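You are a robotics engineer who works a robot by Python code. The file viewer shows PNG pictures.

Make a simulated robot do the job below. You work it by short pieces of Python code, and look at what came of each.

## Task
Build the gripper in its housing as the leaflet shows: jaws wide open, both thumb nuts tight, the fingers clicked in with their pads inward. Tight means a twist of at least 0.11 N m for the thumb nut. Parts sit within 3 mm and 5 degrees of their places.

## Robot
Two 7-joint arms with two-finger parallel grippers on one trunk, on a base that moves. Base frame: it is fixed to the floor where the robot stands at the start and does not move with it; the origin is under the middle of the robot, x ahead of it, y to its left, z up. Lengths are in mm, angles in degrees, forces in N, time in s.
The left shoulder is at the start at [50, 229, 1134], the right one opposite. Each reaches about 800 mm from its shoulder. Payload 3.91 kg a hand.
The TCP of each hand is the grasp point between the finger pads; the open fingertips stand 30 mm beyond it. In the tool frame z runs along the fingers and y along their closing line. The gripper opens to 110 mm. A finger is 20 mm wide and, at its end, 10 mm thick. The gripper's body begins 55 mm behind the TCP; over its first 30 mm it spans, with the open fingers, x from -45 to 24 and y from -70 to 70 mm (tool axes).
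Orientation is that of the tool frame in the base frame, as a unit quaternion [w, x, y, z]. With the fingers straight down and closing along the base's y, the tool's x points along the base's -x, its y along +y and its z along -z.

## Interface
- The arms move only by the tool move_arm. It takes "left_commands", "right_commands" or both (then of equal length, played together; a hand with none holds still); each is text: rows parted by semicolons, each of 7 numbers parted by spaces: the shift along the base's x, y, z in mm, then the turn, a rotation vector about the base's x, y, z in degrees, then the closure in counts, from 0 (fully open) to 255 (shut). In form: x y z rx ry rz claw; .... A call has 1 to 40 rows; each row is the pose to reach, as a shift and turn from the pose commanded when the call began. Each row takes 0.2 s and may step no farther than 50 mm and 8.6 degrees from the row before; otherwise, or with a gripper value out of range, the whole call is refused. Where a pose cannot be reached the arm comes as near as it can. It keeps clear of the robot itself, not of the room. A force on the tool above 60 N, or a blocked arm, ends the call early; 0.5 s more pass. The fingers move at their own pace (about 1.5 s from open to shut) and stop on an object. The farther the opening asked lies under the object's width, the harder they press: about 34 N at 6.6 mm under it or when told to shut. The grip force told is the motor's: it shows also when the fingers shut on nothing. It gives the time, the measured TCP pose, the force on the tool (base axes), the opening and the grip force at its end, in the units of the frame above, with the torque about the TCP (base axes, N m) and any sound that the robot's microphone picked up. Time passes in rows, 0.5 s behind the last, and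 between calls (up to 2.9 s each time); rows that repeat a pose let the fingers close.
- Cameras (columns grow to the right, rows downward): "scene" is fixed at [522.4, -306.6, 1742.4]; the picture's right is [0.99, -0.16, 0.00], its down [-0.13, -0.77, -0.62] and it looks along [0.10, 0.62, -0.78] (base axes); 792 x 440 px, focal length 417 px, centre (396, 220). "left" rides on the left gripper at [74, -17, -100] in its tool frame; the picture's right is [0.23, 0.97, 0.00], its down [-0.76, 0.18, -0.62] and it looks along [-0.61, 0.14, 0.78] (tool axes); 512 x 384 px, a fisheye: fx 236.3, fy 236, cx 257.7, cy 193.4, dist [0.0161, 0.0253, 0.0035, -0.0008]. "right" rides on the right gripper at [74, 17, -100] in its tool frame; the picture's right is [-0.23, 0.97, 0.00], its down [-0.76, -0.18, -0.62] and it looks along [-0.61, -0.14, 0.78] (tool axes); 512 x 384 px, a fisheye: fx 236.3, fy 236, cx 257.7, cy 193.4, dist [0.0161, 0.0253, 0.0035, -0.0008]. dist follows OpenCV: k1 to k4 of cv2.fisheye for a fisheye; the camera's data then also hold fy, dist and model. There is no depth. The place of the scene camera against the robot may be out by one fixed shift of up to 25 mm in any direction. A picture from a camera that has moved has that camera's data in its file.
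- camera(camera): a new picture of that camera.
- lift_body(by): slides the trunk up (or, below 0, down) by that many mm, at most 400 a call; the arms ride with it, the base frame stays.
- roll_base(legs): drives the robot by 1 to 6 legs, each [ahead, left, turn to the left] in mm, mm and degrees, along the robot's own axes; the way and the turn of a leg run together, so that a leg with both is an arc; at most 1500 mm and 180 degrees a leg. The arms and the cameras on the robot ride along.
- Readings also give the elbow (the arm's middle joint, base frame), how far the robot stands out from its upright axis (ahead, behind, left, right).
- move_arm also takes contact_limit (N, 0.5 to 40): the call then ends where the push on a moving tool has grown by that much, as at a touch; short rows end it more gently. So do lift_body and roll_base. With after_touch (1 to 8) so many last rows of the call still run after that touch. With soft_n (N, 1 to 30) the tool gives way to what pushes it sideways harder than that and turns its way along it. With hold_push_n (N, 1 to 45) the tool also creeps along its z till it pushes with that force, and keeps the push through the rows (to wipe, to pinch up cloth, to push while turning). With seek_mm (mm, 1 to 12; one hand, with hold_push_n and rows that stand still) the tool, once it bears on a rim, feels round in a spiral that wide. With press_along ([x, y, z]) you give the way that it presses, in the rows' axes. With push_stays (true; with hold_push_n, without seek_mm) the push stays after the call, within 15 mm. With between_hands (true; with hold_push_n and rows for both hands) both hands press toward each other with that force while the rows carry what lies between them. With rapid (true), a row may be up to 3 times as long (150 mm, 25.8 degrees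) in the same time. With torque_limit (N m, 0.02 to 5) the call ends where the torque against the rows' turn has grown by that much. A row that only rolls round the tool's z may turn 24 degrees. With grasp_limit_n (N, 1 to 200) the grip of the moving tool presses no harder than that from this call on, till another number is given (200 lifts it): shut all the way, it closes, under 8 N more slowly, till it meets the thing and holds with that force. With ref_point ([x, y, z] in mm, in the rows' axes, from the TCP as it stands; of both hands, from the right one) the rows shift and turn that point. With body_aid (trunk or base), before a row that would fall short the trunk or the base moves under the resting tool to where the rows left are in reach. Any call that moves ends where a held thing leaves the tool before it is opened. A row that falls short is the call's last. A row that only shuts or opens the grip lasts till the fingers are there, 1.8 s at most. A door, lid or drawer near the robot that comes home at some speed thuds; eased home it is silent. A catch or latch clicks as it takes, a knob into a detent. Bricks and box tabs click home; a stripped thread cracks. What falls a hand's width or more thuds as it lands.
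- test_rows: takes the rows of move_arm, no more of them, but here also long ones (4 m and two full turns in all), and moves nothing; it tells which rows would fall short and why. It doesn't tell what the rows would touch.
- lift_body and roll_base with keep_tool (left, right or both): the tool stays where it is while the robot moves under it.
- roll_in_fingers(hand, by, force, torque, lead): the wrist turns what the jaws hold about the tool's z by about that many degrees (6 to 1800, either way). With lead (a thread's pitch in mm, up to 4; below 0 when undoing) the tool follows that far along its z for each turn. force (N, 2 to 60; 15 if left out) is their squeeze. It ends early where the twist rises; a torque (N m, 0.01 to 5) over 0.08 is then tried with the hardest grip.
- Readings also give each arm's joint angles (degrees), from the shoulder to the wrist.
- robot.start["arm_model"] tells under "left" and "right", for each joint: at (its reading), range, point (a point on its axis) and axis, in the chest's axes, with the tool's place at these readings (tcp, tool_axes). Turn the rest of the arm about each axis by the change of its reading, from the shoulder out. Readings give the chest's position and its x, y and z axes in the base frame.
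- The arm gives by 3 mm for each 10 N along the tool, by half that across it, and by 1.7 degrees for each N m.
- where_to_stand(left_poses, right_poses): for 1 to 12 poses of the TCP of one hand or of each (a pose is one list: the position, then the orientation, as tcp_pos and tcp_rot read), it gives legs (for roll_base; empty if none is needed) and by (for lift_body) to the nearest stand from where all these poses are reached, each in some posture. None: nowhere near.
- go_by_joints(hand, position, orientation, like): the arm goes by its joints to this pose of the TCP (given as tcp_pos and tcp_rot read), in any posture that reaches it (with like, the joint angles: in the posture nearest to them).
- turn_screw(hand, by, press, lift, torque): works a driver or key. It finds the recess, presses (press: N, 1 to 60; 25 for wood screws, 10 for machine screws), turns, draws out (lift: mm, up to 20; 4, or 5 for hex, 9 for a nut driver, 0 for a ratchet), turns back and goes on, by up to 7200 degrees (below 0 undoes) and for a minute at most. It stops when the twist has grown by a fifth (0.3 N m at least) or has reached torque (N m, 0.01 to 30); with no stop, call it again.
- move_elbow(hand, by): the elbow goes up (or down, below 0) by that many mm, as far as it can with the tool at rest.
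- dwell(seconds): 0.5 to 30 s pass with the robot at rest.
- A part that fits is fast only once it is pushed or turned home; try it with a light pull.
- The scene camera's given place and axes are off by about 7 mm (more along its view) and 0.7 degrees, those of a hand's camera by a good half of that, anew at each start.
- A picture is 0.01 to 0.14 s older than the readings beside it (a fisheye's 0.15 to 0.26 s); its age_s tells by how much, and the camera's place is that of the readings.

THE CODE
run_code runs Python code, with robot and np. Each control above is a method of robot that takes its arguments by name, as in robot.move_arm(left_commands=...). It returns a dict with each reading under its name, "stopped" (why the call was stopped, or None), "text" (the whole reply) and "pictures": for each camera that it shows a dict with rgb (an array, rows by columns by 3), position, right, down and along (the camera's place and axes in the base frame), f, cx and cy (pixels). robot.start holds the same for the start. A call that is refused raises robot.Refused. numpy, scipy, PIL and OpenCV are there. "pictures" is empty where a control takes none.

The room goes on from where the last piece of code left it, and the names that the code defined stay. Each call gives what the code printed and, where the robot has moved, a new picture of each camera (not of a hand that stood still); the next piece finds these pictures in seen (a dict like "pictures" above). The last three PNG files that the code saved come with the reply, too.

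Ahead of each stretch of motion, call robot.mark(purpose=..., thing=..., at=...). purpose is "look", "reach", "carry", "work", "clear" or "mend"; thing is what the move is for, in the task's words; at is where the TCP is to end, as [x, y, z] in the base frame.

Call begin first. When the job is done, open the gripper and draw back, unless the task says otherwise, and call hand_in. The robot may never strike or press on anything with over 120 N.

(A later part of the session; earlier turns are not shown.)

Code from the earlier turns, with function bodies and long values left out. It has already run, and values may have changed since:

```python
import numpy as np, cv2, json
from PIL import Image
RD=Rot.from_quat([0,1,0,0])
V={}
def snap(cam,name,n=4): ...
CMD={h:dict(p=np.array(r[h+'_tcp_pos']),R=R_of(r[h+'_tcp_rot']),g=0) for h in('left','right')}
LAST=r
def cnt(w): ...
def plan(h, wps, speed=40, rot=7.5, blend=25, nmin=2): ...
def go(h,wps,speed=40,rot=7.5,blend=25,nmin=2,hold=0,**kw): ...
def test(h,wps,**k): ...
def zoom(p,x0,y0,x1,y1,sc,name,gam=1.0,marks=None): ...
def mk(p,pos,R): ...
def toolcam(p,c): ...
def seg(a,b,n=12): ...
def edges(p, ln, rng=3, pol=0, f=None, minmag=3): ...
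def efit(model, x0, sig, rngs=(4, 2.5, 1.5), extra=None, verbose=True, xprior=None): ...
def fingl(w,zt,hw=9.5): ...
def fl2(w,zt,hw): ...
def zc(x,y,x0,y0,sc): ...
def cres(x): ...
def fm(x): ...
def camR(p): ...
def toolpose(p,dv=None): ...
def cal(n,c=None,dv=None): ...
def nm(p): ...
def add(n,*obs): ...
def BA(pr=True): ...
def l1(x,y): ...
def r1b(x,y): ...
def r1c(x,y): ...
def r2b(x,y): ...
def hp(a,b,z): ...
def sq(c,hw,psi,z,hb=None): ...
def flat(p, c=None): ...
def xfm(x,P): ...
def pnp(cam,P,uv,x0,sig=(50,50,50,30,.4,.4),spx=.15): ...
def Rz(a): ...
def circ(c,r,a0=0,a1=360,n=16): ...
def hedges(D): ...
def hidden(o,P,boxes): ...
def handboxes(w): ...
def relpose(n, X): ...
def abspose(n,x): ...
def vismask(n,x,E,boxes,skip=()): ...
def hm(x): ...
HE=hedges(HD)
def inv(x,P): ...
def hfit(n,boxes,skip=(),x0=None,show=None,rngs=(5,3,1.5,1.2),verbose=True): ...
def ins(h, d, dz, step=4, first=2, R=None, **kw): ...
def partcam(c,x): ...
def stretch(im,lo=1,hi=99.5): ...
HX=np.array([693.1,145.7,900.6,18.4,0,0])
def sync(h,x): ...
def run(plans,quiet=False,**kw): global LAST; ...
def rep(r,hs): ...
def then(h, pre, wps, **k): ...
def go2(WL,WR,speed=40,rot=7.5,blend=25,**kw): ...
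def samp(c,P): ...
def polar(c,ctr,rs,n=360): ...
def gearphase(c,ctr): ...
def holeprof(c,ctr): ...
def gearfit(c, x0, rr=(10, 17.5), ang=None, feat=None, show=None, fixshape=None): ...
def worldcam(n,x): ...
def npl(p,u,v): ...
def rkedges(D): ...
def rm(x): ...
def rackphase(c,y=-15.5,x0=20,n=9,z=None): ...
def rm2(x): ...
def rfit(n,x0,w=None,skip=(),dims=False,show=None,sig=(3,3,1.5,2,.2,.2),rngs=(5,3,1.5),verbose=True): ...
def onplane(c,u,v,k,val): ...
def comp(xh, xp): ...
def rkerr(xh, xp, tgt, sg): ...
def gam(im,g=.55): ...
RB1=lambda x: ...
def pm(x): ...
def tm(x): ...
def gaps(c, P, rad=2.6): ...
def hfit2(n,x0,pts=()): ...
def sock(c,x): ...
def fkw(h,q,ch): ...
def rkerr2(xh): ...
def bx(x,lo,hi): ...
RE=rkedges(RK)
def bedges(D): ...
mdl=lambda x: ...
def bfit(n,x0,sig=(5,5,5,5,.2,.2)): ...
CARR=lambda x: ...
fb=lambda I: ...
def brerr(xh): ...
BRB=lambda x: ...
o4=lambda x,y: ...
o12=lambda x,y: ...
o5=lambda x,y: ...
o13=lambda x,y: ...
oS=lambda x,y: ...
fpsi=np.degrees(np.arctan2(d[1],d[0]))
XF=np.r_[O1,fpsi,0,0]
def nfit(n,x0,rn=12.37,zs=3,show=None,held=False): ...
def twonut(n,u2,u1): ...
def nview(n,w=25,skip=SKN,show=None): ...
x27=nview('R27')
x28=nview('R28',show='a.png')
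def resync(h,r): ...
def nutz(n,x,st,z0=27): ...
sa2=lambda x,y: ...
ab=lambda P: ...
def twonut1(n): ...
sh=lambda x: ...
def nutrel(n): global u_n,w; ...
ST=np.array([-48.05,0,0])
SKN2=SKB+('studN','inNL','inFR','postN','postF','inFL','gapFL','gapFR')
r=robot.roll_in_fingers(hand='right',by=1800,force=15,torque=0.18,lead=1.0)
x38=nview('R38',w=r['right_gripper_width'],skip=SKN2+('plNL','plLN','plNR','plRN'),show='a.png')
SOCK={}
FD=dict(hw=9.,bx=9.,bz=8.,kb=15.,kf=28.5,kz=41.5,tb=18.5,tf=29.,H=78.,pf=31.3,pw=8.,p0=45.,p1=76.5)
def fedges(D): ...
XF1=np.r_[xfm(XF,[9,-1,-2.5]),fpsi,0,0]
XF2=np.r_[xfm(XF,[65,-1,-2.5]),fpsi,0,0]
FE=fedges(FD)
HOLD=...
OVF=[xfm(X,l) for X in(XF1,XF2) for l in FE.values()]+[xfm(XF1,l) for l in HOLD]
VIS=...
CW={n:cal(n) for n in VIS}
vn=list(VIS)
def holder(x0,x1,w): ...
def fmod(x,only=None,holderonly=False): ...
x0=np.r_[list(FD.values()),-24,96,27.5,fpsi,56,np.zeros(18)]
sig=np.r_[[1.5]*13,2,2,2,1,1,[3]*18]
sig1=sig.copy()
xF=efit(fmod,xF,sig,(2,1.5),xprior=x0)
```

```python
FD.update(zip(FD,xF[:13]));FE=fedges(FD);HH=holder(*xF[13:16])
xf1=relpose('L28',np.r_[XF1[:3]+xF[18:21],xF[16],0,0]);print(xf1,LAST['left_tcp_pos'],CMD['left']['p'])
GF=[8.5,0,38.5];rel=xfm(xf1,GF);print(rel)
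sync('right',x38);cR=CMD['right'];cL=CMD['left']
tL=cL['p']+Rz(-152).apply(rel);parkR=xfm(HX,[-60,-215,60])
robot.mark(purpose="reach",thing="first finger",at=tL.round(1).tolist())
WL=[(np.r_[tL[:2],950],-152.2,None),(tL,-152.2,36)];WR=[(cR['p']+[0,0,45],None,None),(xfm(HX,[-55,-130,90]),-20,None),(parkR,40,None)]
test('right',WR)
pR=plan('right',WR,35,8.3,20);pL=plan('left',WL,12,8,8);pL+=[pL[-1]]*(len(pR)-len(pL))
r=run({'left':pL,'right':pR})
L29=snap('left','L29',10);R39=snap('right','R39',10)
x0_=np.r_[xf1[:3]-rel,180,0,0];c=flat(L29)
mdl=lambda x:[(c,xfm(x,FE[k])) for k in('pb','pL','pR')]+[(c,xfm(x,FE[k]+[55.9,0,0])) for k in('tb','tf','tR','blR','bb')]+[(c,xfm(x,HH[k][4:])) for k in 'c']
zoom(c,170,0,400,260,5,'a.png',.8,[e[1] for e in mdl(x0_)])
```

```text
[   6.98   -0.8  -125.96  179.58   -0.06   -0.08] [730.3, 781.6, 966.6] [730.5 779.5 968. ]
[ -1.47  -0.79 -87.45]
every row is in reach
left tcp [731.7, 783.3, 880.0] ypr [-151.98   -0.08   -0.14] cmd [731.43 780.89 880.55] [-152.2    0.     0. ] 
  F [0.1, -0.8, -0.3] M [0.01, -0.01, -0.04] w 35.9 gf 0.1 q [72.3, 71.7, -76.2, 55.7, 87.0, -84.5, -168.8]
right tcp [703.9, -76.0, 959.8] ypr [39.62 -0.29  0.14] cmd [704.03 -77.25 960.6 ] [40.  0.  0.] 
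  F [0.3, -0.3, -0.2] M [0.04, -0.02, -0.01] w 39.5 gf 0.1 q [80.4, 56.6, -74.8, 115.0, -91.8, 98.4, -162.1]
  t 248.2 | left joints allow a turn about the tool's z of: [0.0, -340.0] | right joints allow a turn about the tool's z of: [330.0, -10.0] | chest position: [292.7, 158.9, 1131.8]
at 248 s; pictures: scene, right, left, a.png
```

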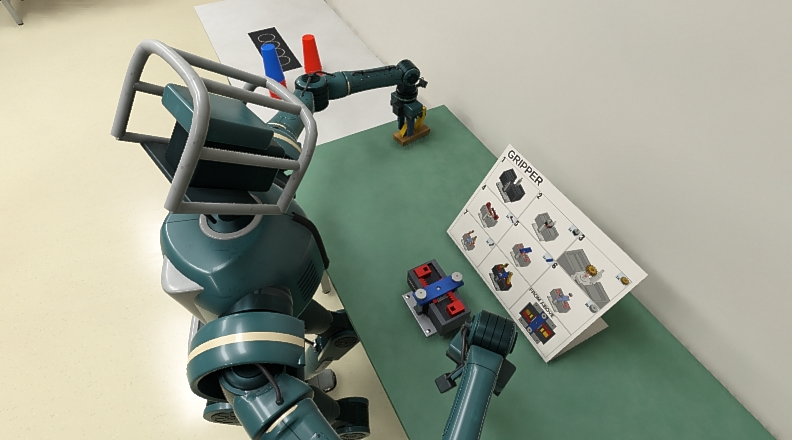

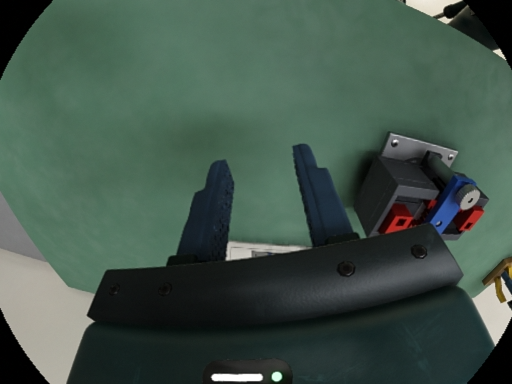

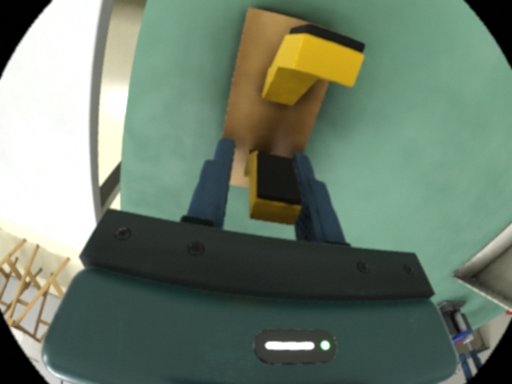

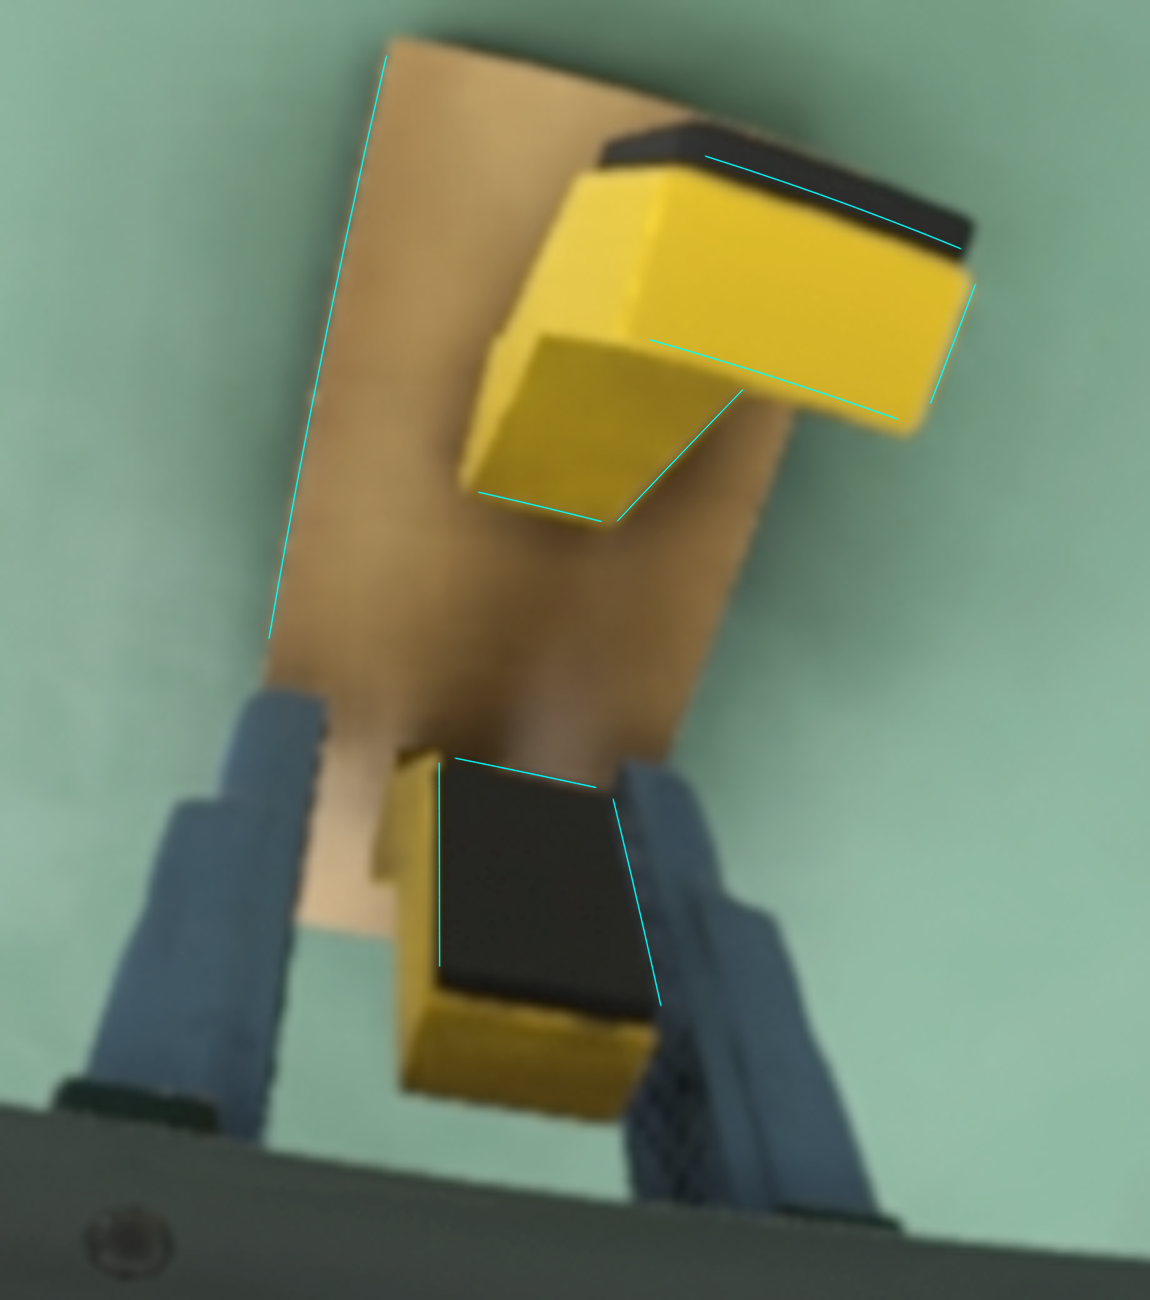

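```python
for k,v in FE.items(): print(k,v[0],v[-1],len(v))
for k,v in RE.items(): print(k,v[0],v[-1],len(v))
for k,v in HE.items(): print(k,v[0],v[-1],len(v))
p=snap('left','tmp');Image.fromarray(cv2.resize(p['rgb'],None,fx=2,fy=2,interpolation=cv2.INTER_CUBIC)).save('a.png')
p=snap('scene','tmpS');Image.fromarray(cv2.resize(p['rgb'],None,fx=2,fy=2,interpolation=cv2.INTER_CUBIC)).save('b.png')
print(list(V))
```

```text
blL [-7.43  8.77  9.88] [14.99  8.77 41.23] 12
buL [16.06  8.77 43.94] [20.29  8.77 75.84] 12
flL [9.07 8.77 9.95] [27.66  8.77 41.17] 12
fuL [28.52  8.77 43.95] [30.52  8.77 75.83] 12
tL [21.99  8.77 77.33] [29.11  8.77 77.33] 5
b0L [-6.8   8.77  0.  ] [6.8  8.77 0.  ] 6
bvL [-8.3   8.77  1.5 ] [-8.3   8.77  7.16] 4
pL [32.21  8.31 46.25] [32.21  8.31 75.87] 8
blR [-7.43 -8.77  9.88] [14.99 -8.77 41.23] 12
buR [16.06 -8.77 43.94] [20.29 -8.77 75.84] 12
flR [ 9.07 -8.77  9.95] [27.66 -8.77 41.17] 12
fuR [28.52 -8.77 43.95] [30.52 -8.77 75.83] 12
tR [21.99 -8.77 77.33] [29.11 -8.77 77.33] 5
b0R [-6.8  -8.77  0.  ] [ 6.8  -8.77  0.  ] 6
bvR [-8.3  -8.77  1.5 ] [-8.3  -8.77  7.16] 4
pR [32.21 -8.31 46.25] [32.21 -8.31 75.87] 8
tb [20.49 -7.27 77.33] [20.49  7.27 77.33] 8
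tf [30.61 -7.27 77.33] [30.61  7.27 77.33] 8
kb [15.86 -7.27 42.46] [15.86  7.27 42.46] 8
kf [28.43 -7.27 42.46] [28.43  7.27 42.46] 8
bb [-8.3  -7.27  8.66] [-8.3   7.27  8.66] 8
b0 [-8.3  -7.27  0.  ] [-8.3   7.27  0.  ] 8
f0 [ 8.3  -7.27  0.  ] [8.3  7.27 0.  ] 8
pt [32.21 -6.81 77.37] [32.21  6.81 77.37] 8
pb [32.21 -6.81 44.75] [32.21  6.81 44.75] 8
cb [-12. -23.   0.] [-12.     6.25   0.  ] 12
cf [ 12. -23.   0.] [12.    6.25  0.  ] 12
ci [-10.     8.25   0.  ] [10.    8.25  0.  ] 12
co [-10. -25.   0.] [ 10. -25.   0.] 12
back [ 24. -25. -10.] [ 80.6 -25.  -10. ] 20
tip [ 82.6 -23.5 -10. ] [ 82.6 -19.  -10. ] 4
s1 [ 5.25 -3.    0.  ] [5.25 3.   0.  ] 4
s2 [-5.25 -3.    0.  ] [-5.25  3.    0.  ] 4
s3 [-3.    5.25  0.  ] [3.   5.25 0.  ] 4
s4 [-3.   -5.25  0.  ] [ 3.   -5.25  0.  ] 4
endL [-36.16  79.76   0.  ] [36.16 79.76  0.  ] 16
iendL [-23.93  74.02   0.  ] [23.93 74.02  0.  ] 12
floorL [-18.    21.71 -12.99] [ 18.    21.71 -12.99] 10
outFL [38.16 23.71  0.  ] [38.16 77.76  0.  ] 14
inFL [25.93 23.71  0.  ] [25.93 72.02  0.  ] 12
gapFL [27.93 21.71  0.  ] [36.16 21.71  0.  ] 5
outNL [-38.16  23.71   0.  ] [-38.16  77.76   0.  ] 14
inNL [-25.93  23.71   0.  ] [-25.93  72.02   0.  ] 12
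gapNL [-27.93  21.71   0.  ] [-36.16  21.71   0.  ] 5
endR [-36.16 -79.76   0.  ] [ 36.16 -79.76   0.  ] 16
iendR [-23.93 -74.02   0.  ] [ 23.93 -74.02   0.  ] 12
floorR [-18.   -21.71 -12.99] [ 18.   -21.71 -12.99] 10
outFR [ 38.16 -23.71   0.  ] [ 38.16 -77.76   0.  ] 14
inFR [ 25.93 -23.71   0.  ] [ 25.93 -72.02   0.  ] 12
gapFR [ 27.93 -21.71   0.  ] [ 36.16 -21.71   0.  ] 5
outNR [-38.16 -23.71   0.  ] [-38.16 -77.76   0.  ] 14
inNR [-25.93 -23.71   0.  ] [-25.93 -72.02   0.  ] 12
gapNR [-27.93 -21.71   0.  ] [-36.16 -21.71   0.  ] 5
postF [56.01  0.    0.45] [56.01 -0.    0.45] 16
postN [-39.89   0.     0.45] [-39.89  -0.     0.45] 16
plNL [-61.17  20.   -71.96] [-61.17  59.28 -71.96] 12
plLN [-59.17  61.28 -71.96] [-46.    61.28 -71.96] 6
plNR [-61.17 -59.28 -71.96] [-61.17 -20.   -71.96] 12
plRN [-59.17 -61.28 -71.96] [-46.   -61.28 -71.96] 6
shaft [2.74 0.03 7.42] [2.74 0.03 7.42] 12
studN [-46.    0.   22.4] [-46.   -0.   22.4] 12
['S0', 'R0', 'L0', 'R1', 'L1', 'R2', 'R3', 'R3b', 'S3', 'R4', 'R5', 'R6', 'R7', 'R8', 'R9', 'R10', 'R11', 'L2', 'R12', 'L3', 'L4', 'L5', 'L6', 'L7', 'L8', 'L9', 'L10', 'L11', 'R13', 'L12', 'R14', 'L13', 'R15', 'L14', 'R16', 'R17', 'R18', 'R19', 'R20', 'R21', 'L15', 'R22', 'L16', 'L17', 'L18', 'L19', 'L20', 'L21', 'L22', 'L24', 'L25', 'L26', 'L27', 'L28', 'R23', 'R24', 'R25', 'R26', 'R27', 'R28', 'R29', 'R30', 'R31', 'R32', 'R33', 'R34', 'R35', 'R36', 'R37', 'R38', 'L29', 'R39', 'tmp', 'tmpS']
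at 248 s; pictures: a.png, b.png
```

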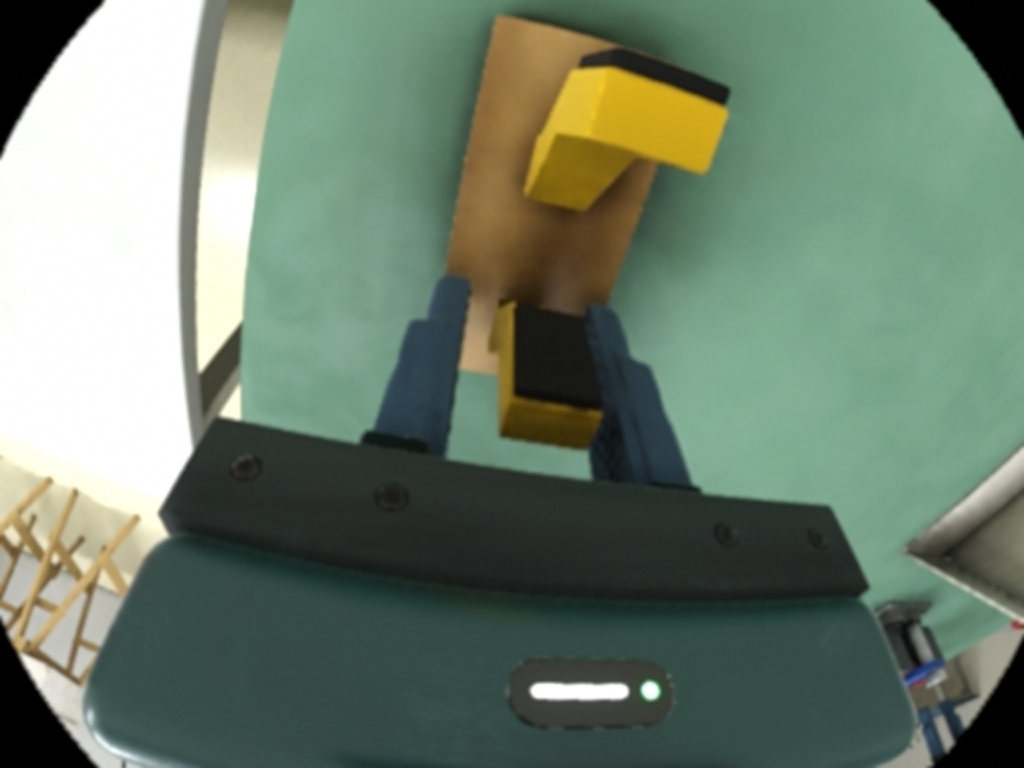

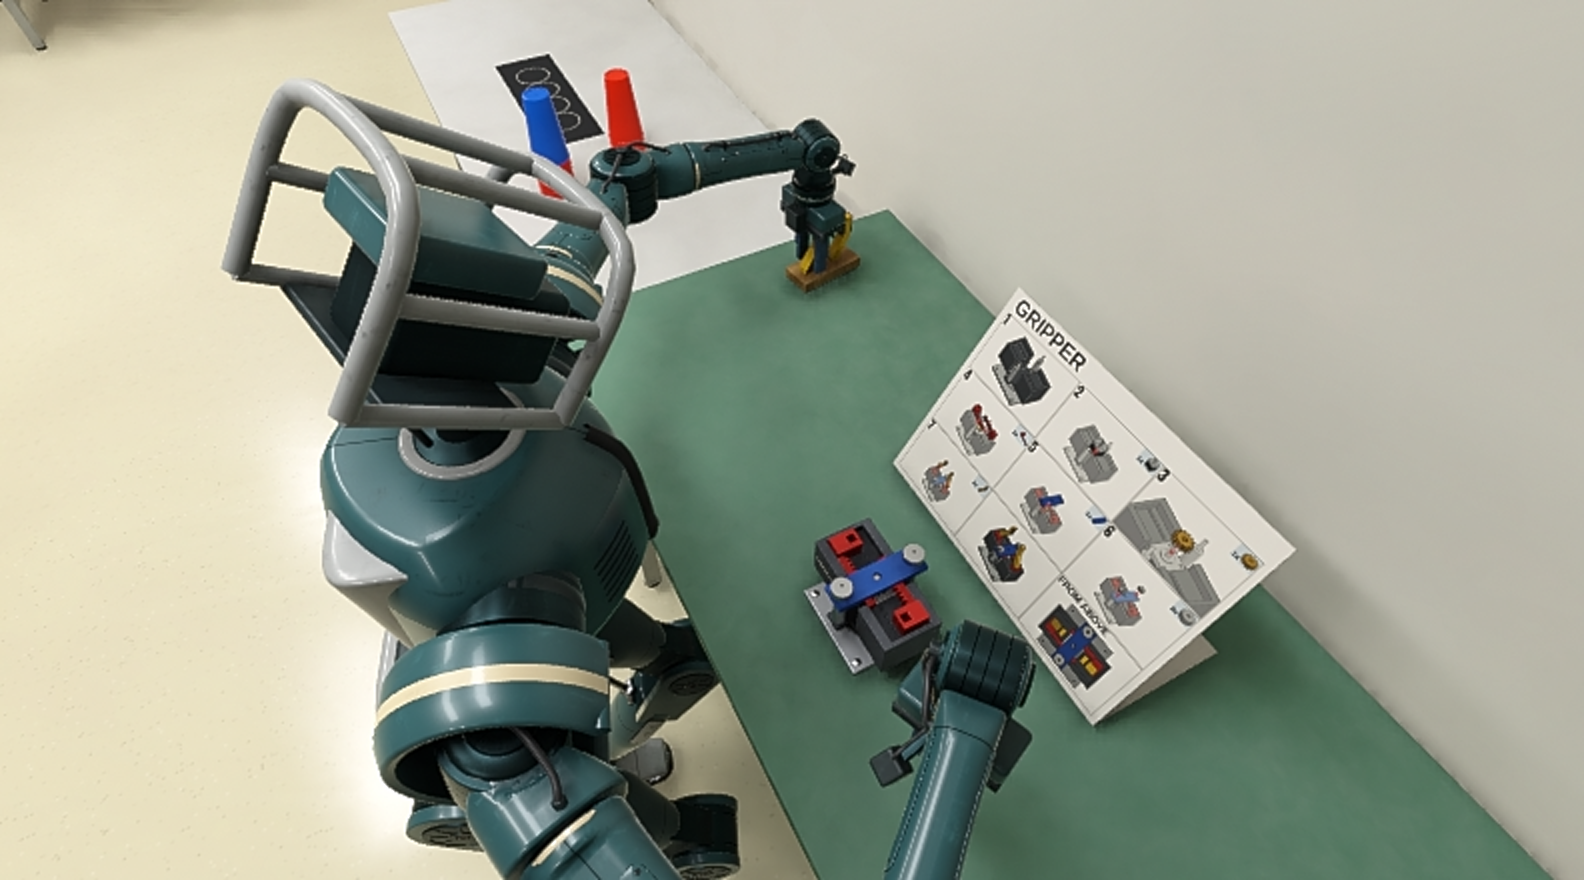

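```python
robot.mark(purpose='reach',thing='first yellow finger',at=CMD['left']['p'].round().tolist())
c=CMD['left']
r=run({'left':[(c['p'],c['R'],cnt(9))]},grasp_limit_n=200)
p=snap('left','L30');cf=flat(p)
zoom(cf,190,110,350,260,7,'a.png',0.7,[xfm(x0_,FE[k]) for k in ('pb','pL','pR','pt','tb','tf','tL','tR','fuR','buR','fuL','buL')])
```

```text
left tcp [731.7, 783.3, 879.9] ypr [-151.98   -0.08   -0.14] cmd [731.43 780.89 880.55] [-152.2    0.     0. ] 
  F [-0.7, 0.5, -0.4] M [-0.02, -0.03, 0.01] w 17.6 gf 31.1 q [72.3, 71.7, -76.2, 55.7, 87.0, -84.5, -168.8]
  t 249.0 | left_mean force: [0.08, 0.06, 0.32] | right_mean force: [-0.06, -0.07, -0.07] | left joints allow a turn about the tool's z of: [0.0, -340.0] | chest position: [292.7, 159.0, 1131.8]
at 249 s; pictures: scene, left, a.png
```

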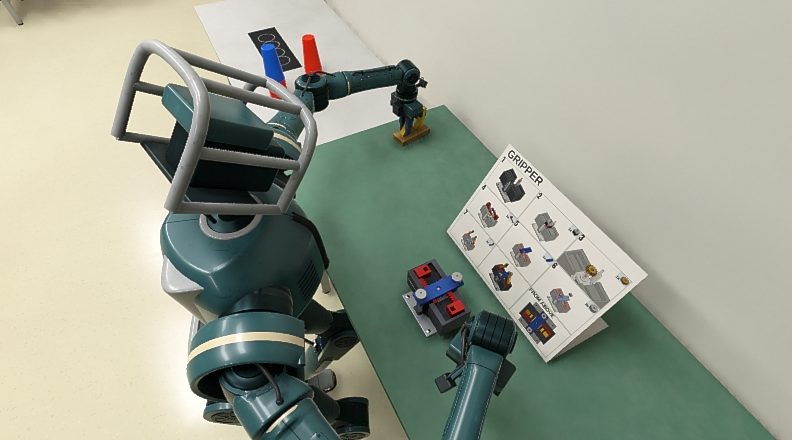

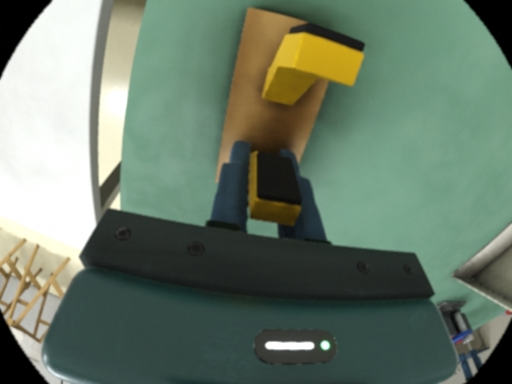

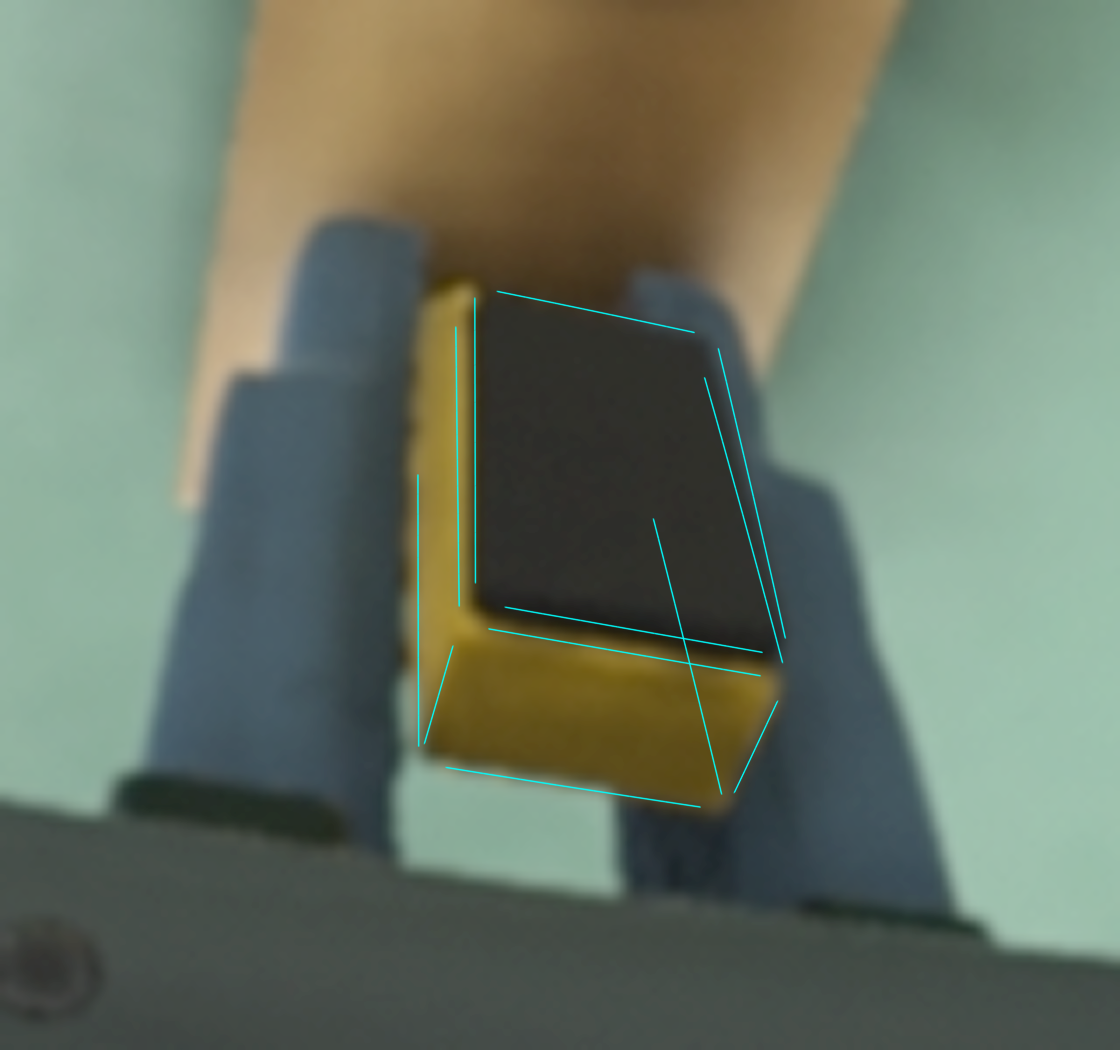

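```python
pH=xfm(HX,[0.54,-59.5+8.45,10+38.5+15+12])
print(pH)
robot.mark(purpose='carry',thing='first yellow finger',at=pH.round().tolist())
p0=CMD['left']['p'].copy()
r=go('left',[(p0+[0,0,45],None,None)],speed=12)
p=snap('left','L31');cf=flat(p)
zoom(cf,190,110,350,260,7,'a.png',0.7,[xfm(x0_,FE[k]) for k in ('pb','pL','pR','pt','tb','tf','tL','tR','fuR','buR')])
p=snap('scene','S4');zoom(p,370,70,450,160,10,'b.png')
```

```text
[709.73  97.43 976.1 ]
left tcp [731.6, 783.8, 924.1] ypr [-151.98   -0.08   -0.14] cmd [731.43 780.89 925.55] [-152.2    0.     0. ] 
  F [0.0, -0.4, 0.7] M [0.03, -0.02, 0.03] w 17.6 gf 30.7 q [77.0, 72.6, -74.0, 57.1, 84.6, -91.1, -168.4]
  t 250.6 | left joints allow a turn about the tool's z of: [0.0, -340.0] | chest position: [292.7, 159.0, 1131.8]
at 251 s; pictures: scene, left, a.png, b.png
```

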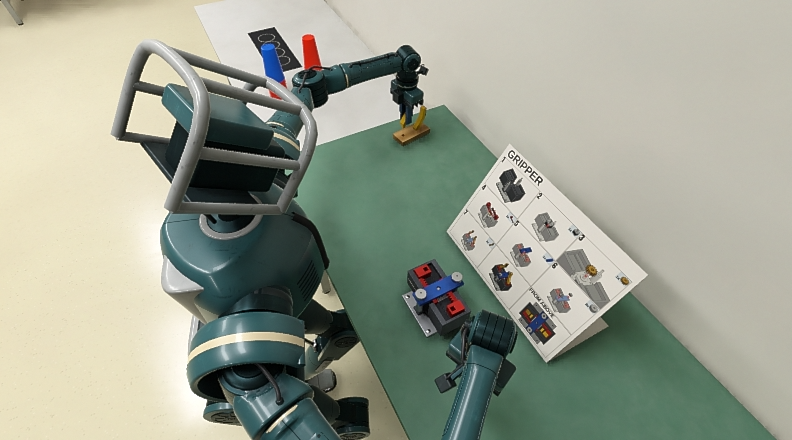

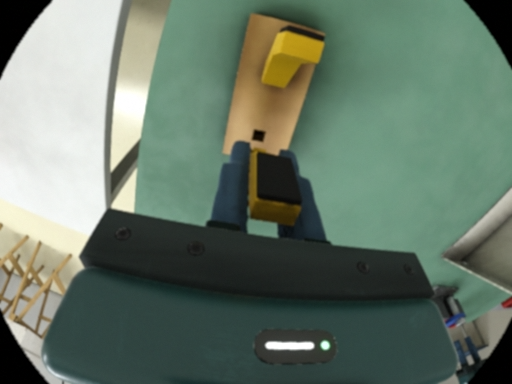

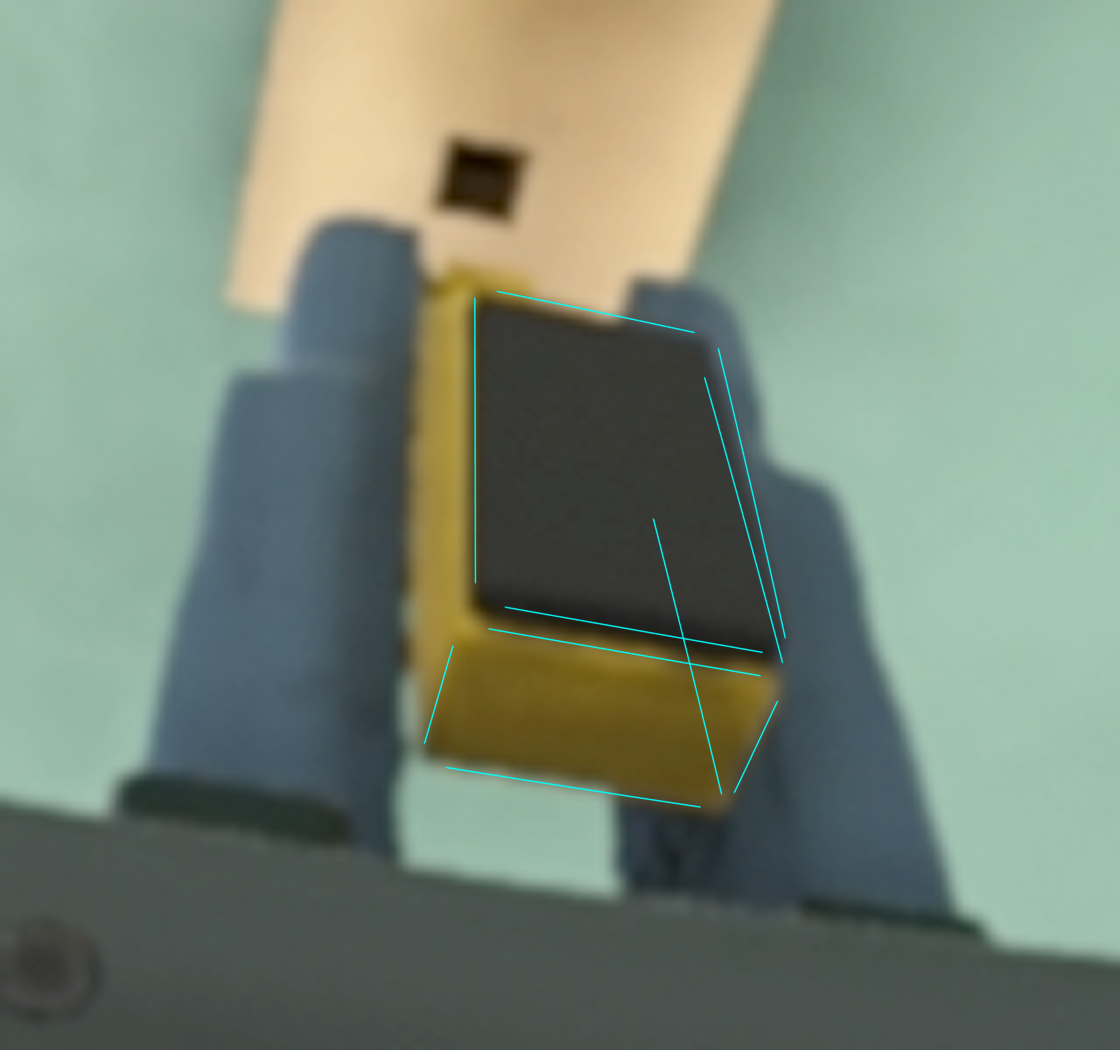

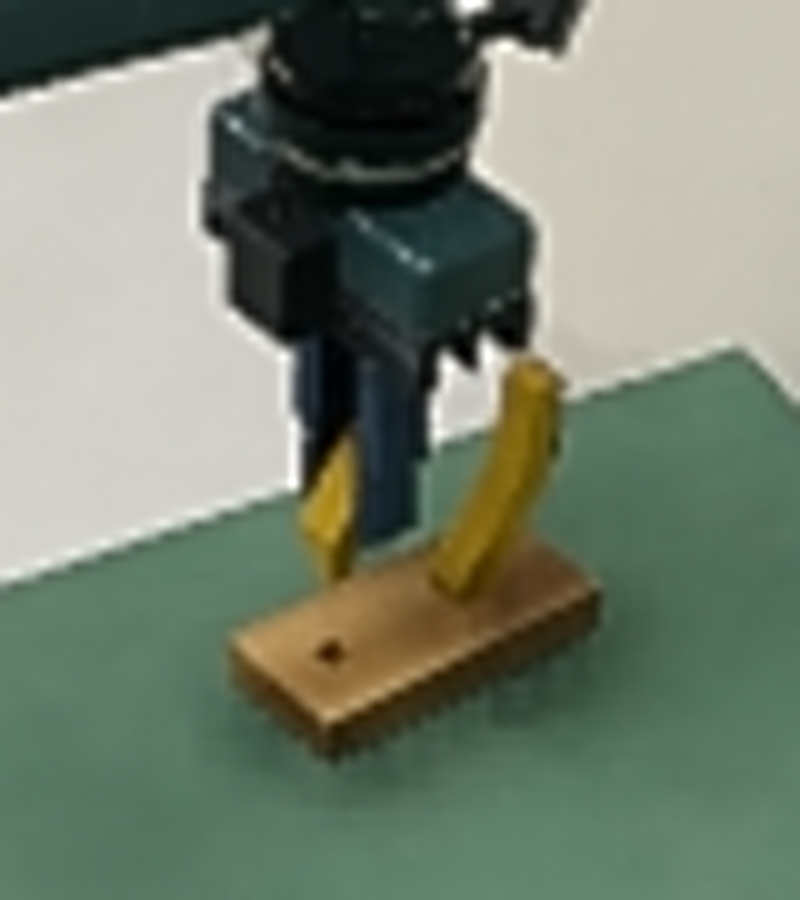

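```python
cf=flat(V['L31'])
def sq(hw,m=1.8): 
    return [seg([hw,-hw+m,0],[hw,hw-m,0],5),seg([-hw,-hw+m,0],[-hw,hw-m,0],5),seg([-hw+m,hw,0],[hw-m,hw,0],5),seg([-hw+m,-hw,0],[hw-m,-hw,0],5)]
T0,Rt0=toolpose(V['L30'],None);T1,Rt1=toolpose(V['L31'],None);U=Rt1*RD.inv();dl=U.inv().apply(T1-T0);print('moved',dl)
zz=-38.5-dl[2]
xh=efit(lambda x:[(cf,xfm([x[0],x[1],zz,x[2],0,0],l)) for l in sq(x[3])],[8.5,0,0,5.3],[3,3,1,1])
print('peg in hand by hole',xh[:2]+dl[:2])
wps=[([722,740,975],-150,None),([690,400,1000],-100,None),([698,135,1000],-71.6,None),(pH+[0,0,4],-71.6,None)]
test('left',wps)
```

```text
moved [-0.03  0.06 45.98]
x [9.3  0.09 0.06 4.89] 
sd [0.15 0.14 0.94 0.1 ] 
res [(-0.03, 5), (0.06, 5), (0.01, 5), (0.01, 5)]
peg in hand by hole [9.27 0.14]
every row is in reach
at 251 s; pictures: scene
```

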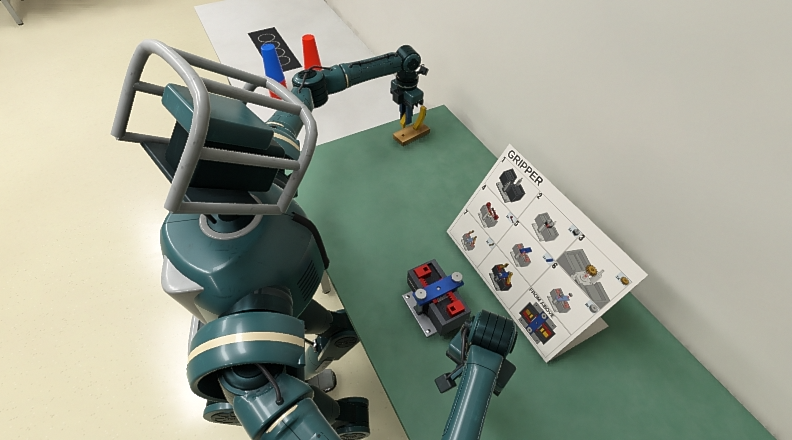

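```python
pH=xfm(HX,[0.5,-59.5+9.0,10+38.5+15+15])
wps[-1]=(pH,-71.6,None)
robot.mark(purpose='carry',thing='first yellow finger',at=pH.round().tolist())
r=go('left',wps,hold=2)
p=snap('left','L32',6);q=snap('right','R40',6)
zoom(p,170,30,370,230,6,'a.png',0.7)
zoom(q,330,160,500,330,7,'b.png',0.7)
```

```text
left tcp [710.1, 98.5, 978.4] ypr [-71.45   0.     0.  ] cmd [709.51  97.94 979.1 ] [-71.6   0.    0. ] 
  F [-0.7, -0.2, -0.1] M [-0.06, -0.01, -0.05] w 17.6 gf 31.5 q [90.6, 4.1, -83.6, 86.6, 90.3, -96.5, 10.9]
  t 255.3 | left_mean force: [0.19, -0.31, -0.03] | right_mean force: [0.08, 0.1, 0.05] | left joints allow a turn about the tool's z of: [180.0, -160.0] | chest position: [291.8, 160.0, 1128.4]
at 255 s; pictures: scene, left, a.png, b.png
```

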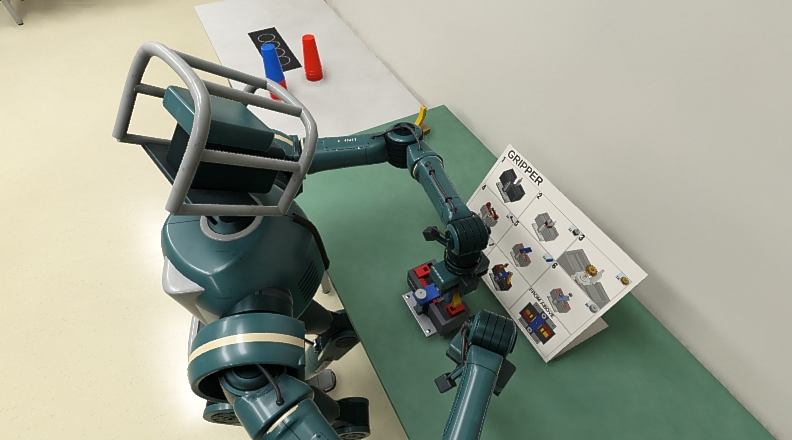

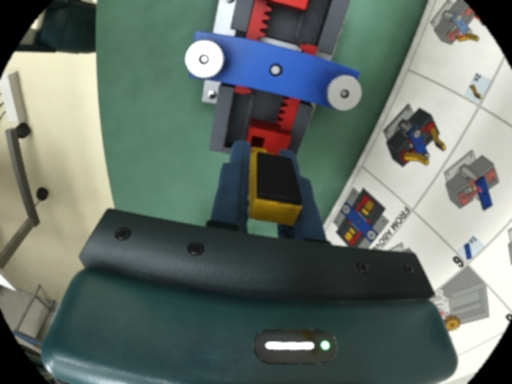

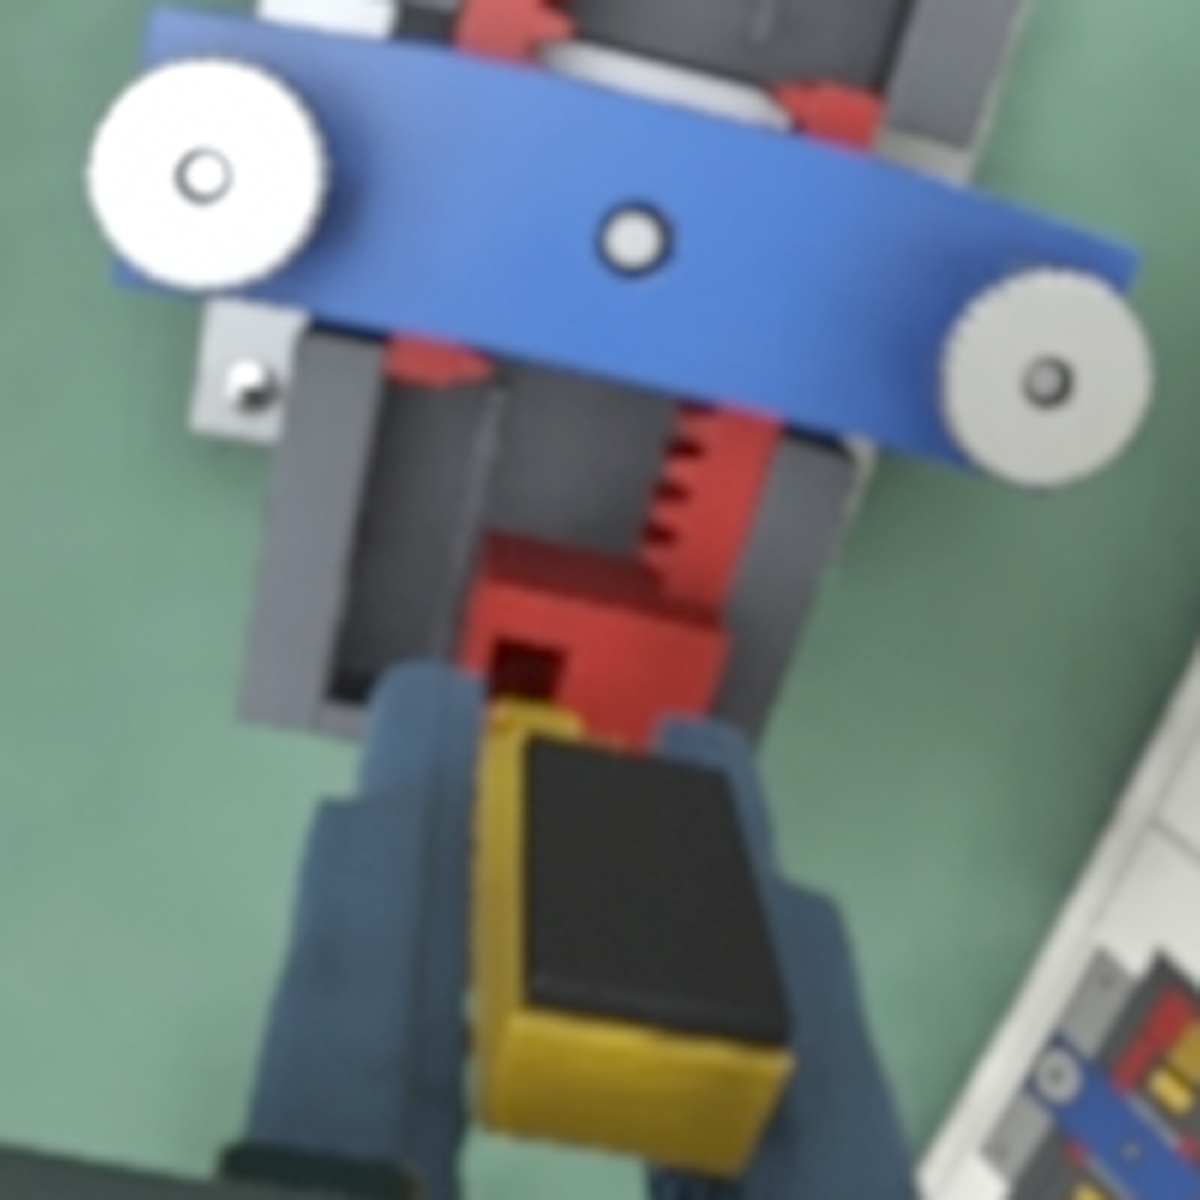

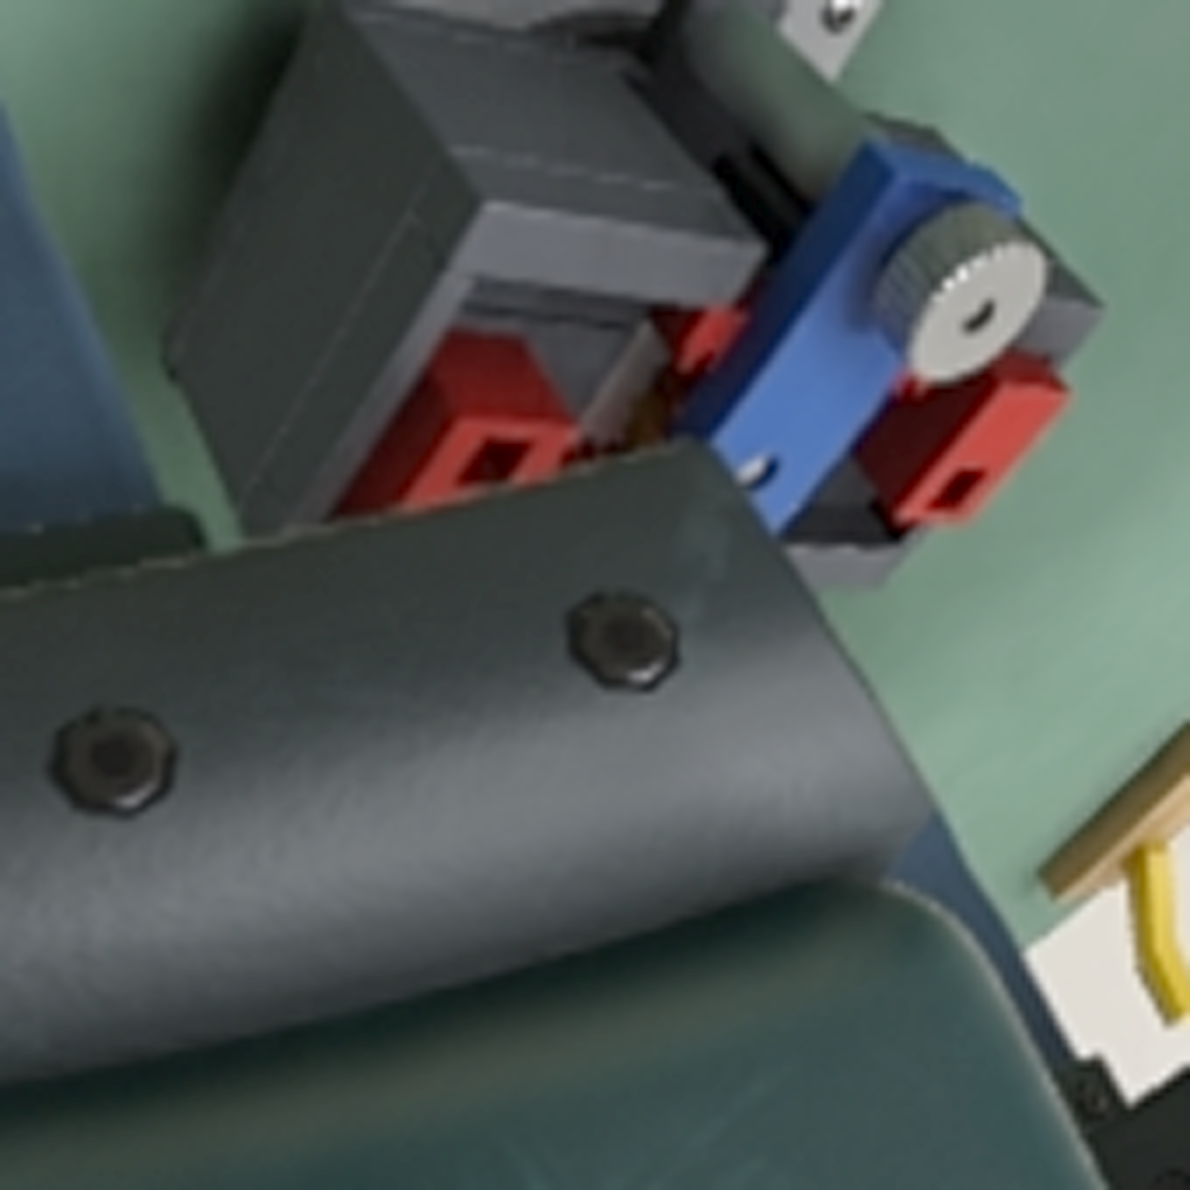

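```python
n='L32';cf=flat(V[n]);x0=relpose(n,HX+np.array([0,1.8,-2.5,0,.3,0]))
FB=lambda xf:[bx(xf,[-9,-9.5,0],[33,9.5,78]),bx(xf,[-6,-6,-16],[6,6,0])]
NUTS=lambda x:[bx(x,[s*48-13,-13,0],[s*48+13,13,24]) for s in(1,-1)]
SK=('floorL','floorR','postF','postN','studN','inNL','inFR','shaft')
xh=hfit(n,handboxes(17.6)+CARR(x0)+BRB(x0)+FB(x0_)+NUTS(x0),skip=SK,x0=x0,show='a.png')
def rk(x): return np.r_[x[0],x[1],x[2],x[3],0,0]
def mdl(x):
    E=[RE['cf'],seg([0,8.25,0],[10,8.25,0],6),seg([-3,-25,0],[10,-25,0],6),RE['s1'],seg([-1,5.25,0],[3.5,5.25,0],4),seg([-1,-5.25,0],[3.5,-5.25,0],4)]
    return [(cf,xfm(xh,xfm(rk(x),e))) for e in E]
xs=efit(mdl,[.5,-59.4,9.7,90],[2,2,.3,.7])
print('socket in hand',xfm(xh,xs[:3]),'yaw',xh[3]+xs[3])
pg=[xfm(np.r_[9.0,0.1,-38.5,180,0,0],[[4.9,-4.9,0],[4.9,-4.9,-15],[4.9,4.9,-15],[4.9,4.9,0]]),xfm(np.r_[9.0,0.1,-38.5,180,0,0],[[4.9,-4.9,-15],[-4.9,-4.9,-15],[-4.9,4.9,-15],[4.9,4.9,-15]])]
zoom(cf,235,112,300,167,20,'b.png',0.7,[e[1] for e in mdl(xs)]+pg)
zoom(cf,235,112,300,167,20,'c.png',0.7);
```

```text
x [-50.48  -1.44 -79.71  89.77   0.54  -0.06] 
sd [0.11 0.07 0.29 0.07 0.11 0.13] 
res [(None, 0), (None, 0), (0.07, 10), (0.12, 9), (0.02, 5), (-0.26, 5), (-0.41, 5), (-0.66, 4), (0.0, 10), (-0.09, 4), (0.09, 14), (-0.02, 12), (-0.1, 5), (0.07, 8), (None, 0), (0.15, 6), (0.1, 6)]
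['endL', 'iendL', 'outFL', 'inFL', 'gapFL', 'outNL', 'gapNL', 'endR', 'outFR', 'gapFR', 'outNR', 'inNR', 'gapNR', 'plNL', 'plLN', 'plNR', 'plRN']
housing abs [691.98 147.44 898.39  18.25   0.55  -0.05]  TCP in housing [  0.89 -50.55  79.67]
x [  0.35 -59.26   9.79  90.05] 
sd [0.15 0.18 0.3  0.51] 
res [(-0.11, 12), (0.71, 6), (-0.54, 6), (0.34, 4), (-0.39, 4), (0.21, 4)]
socket in hand [  8.77  -1.23 -69.87] yaw 179.8235690003309
at 255 s; pictures: a.png, b.png, c.png
```

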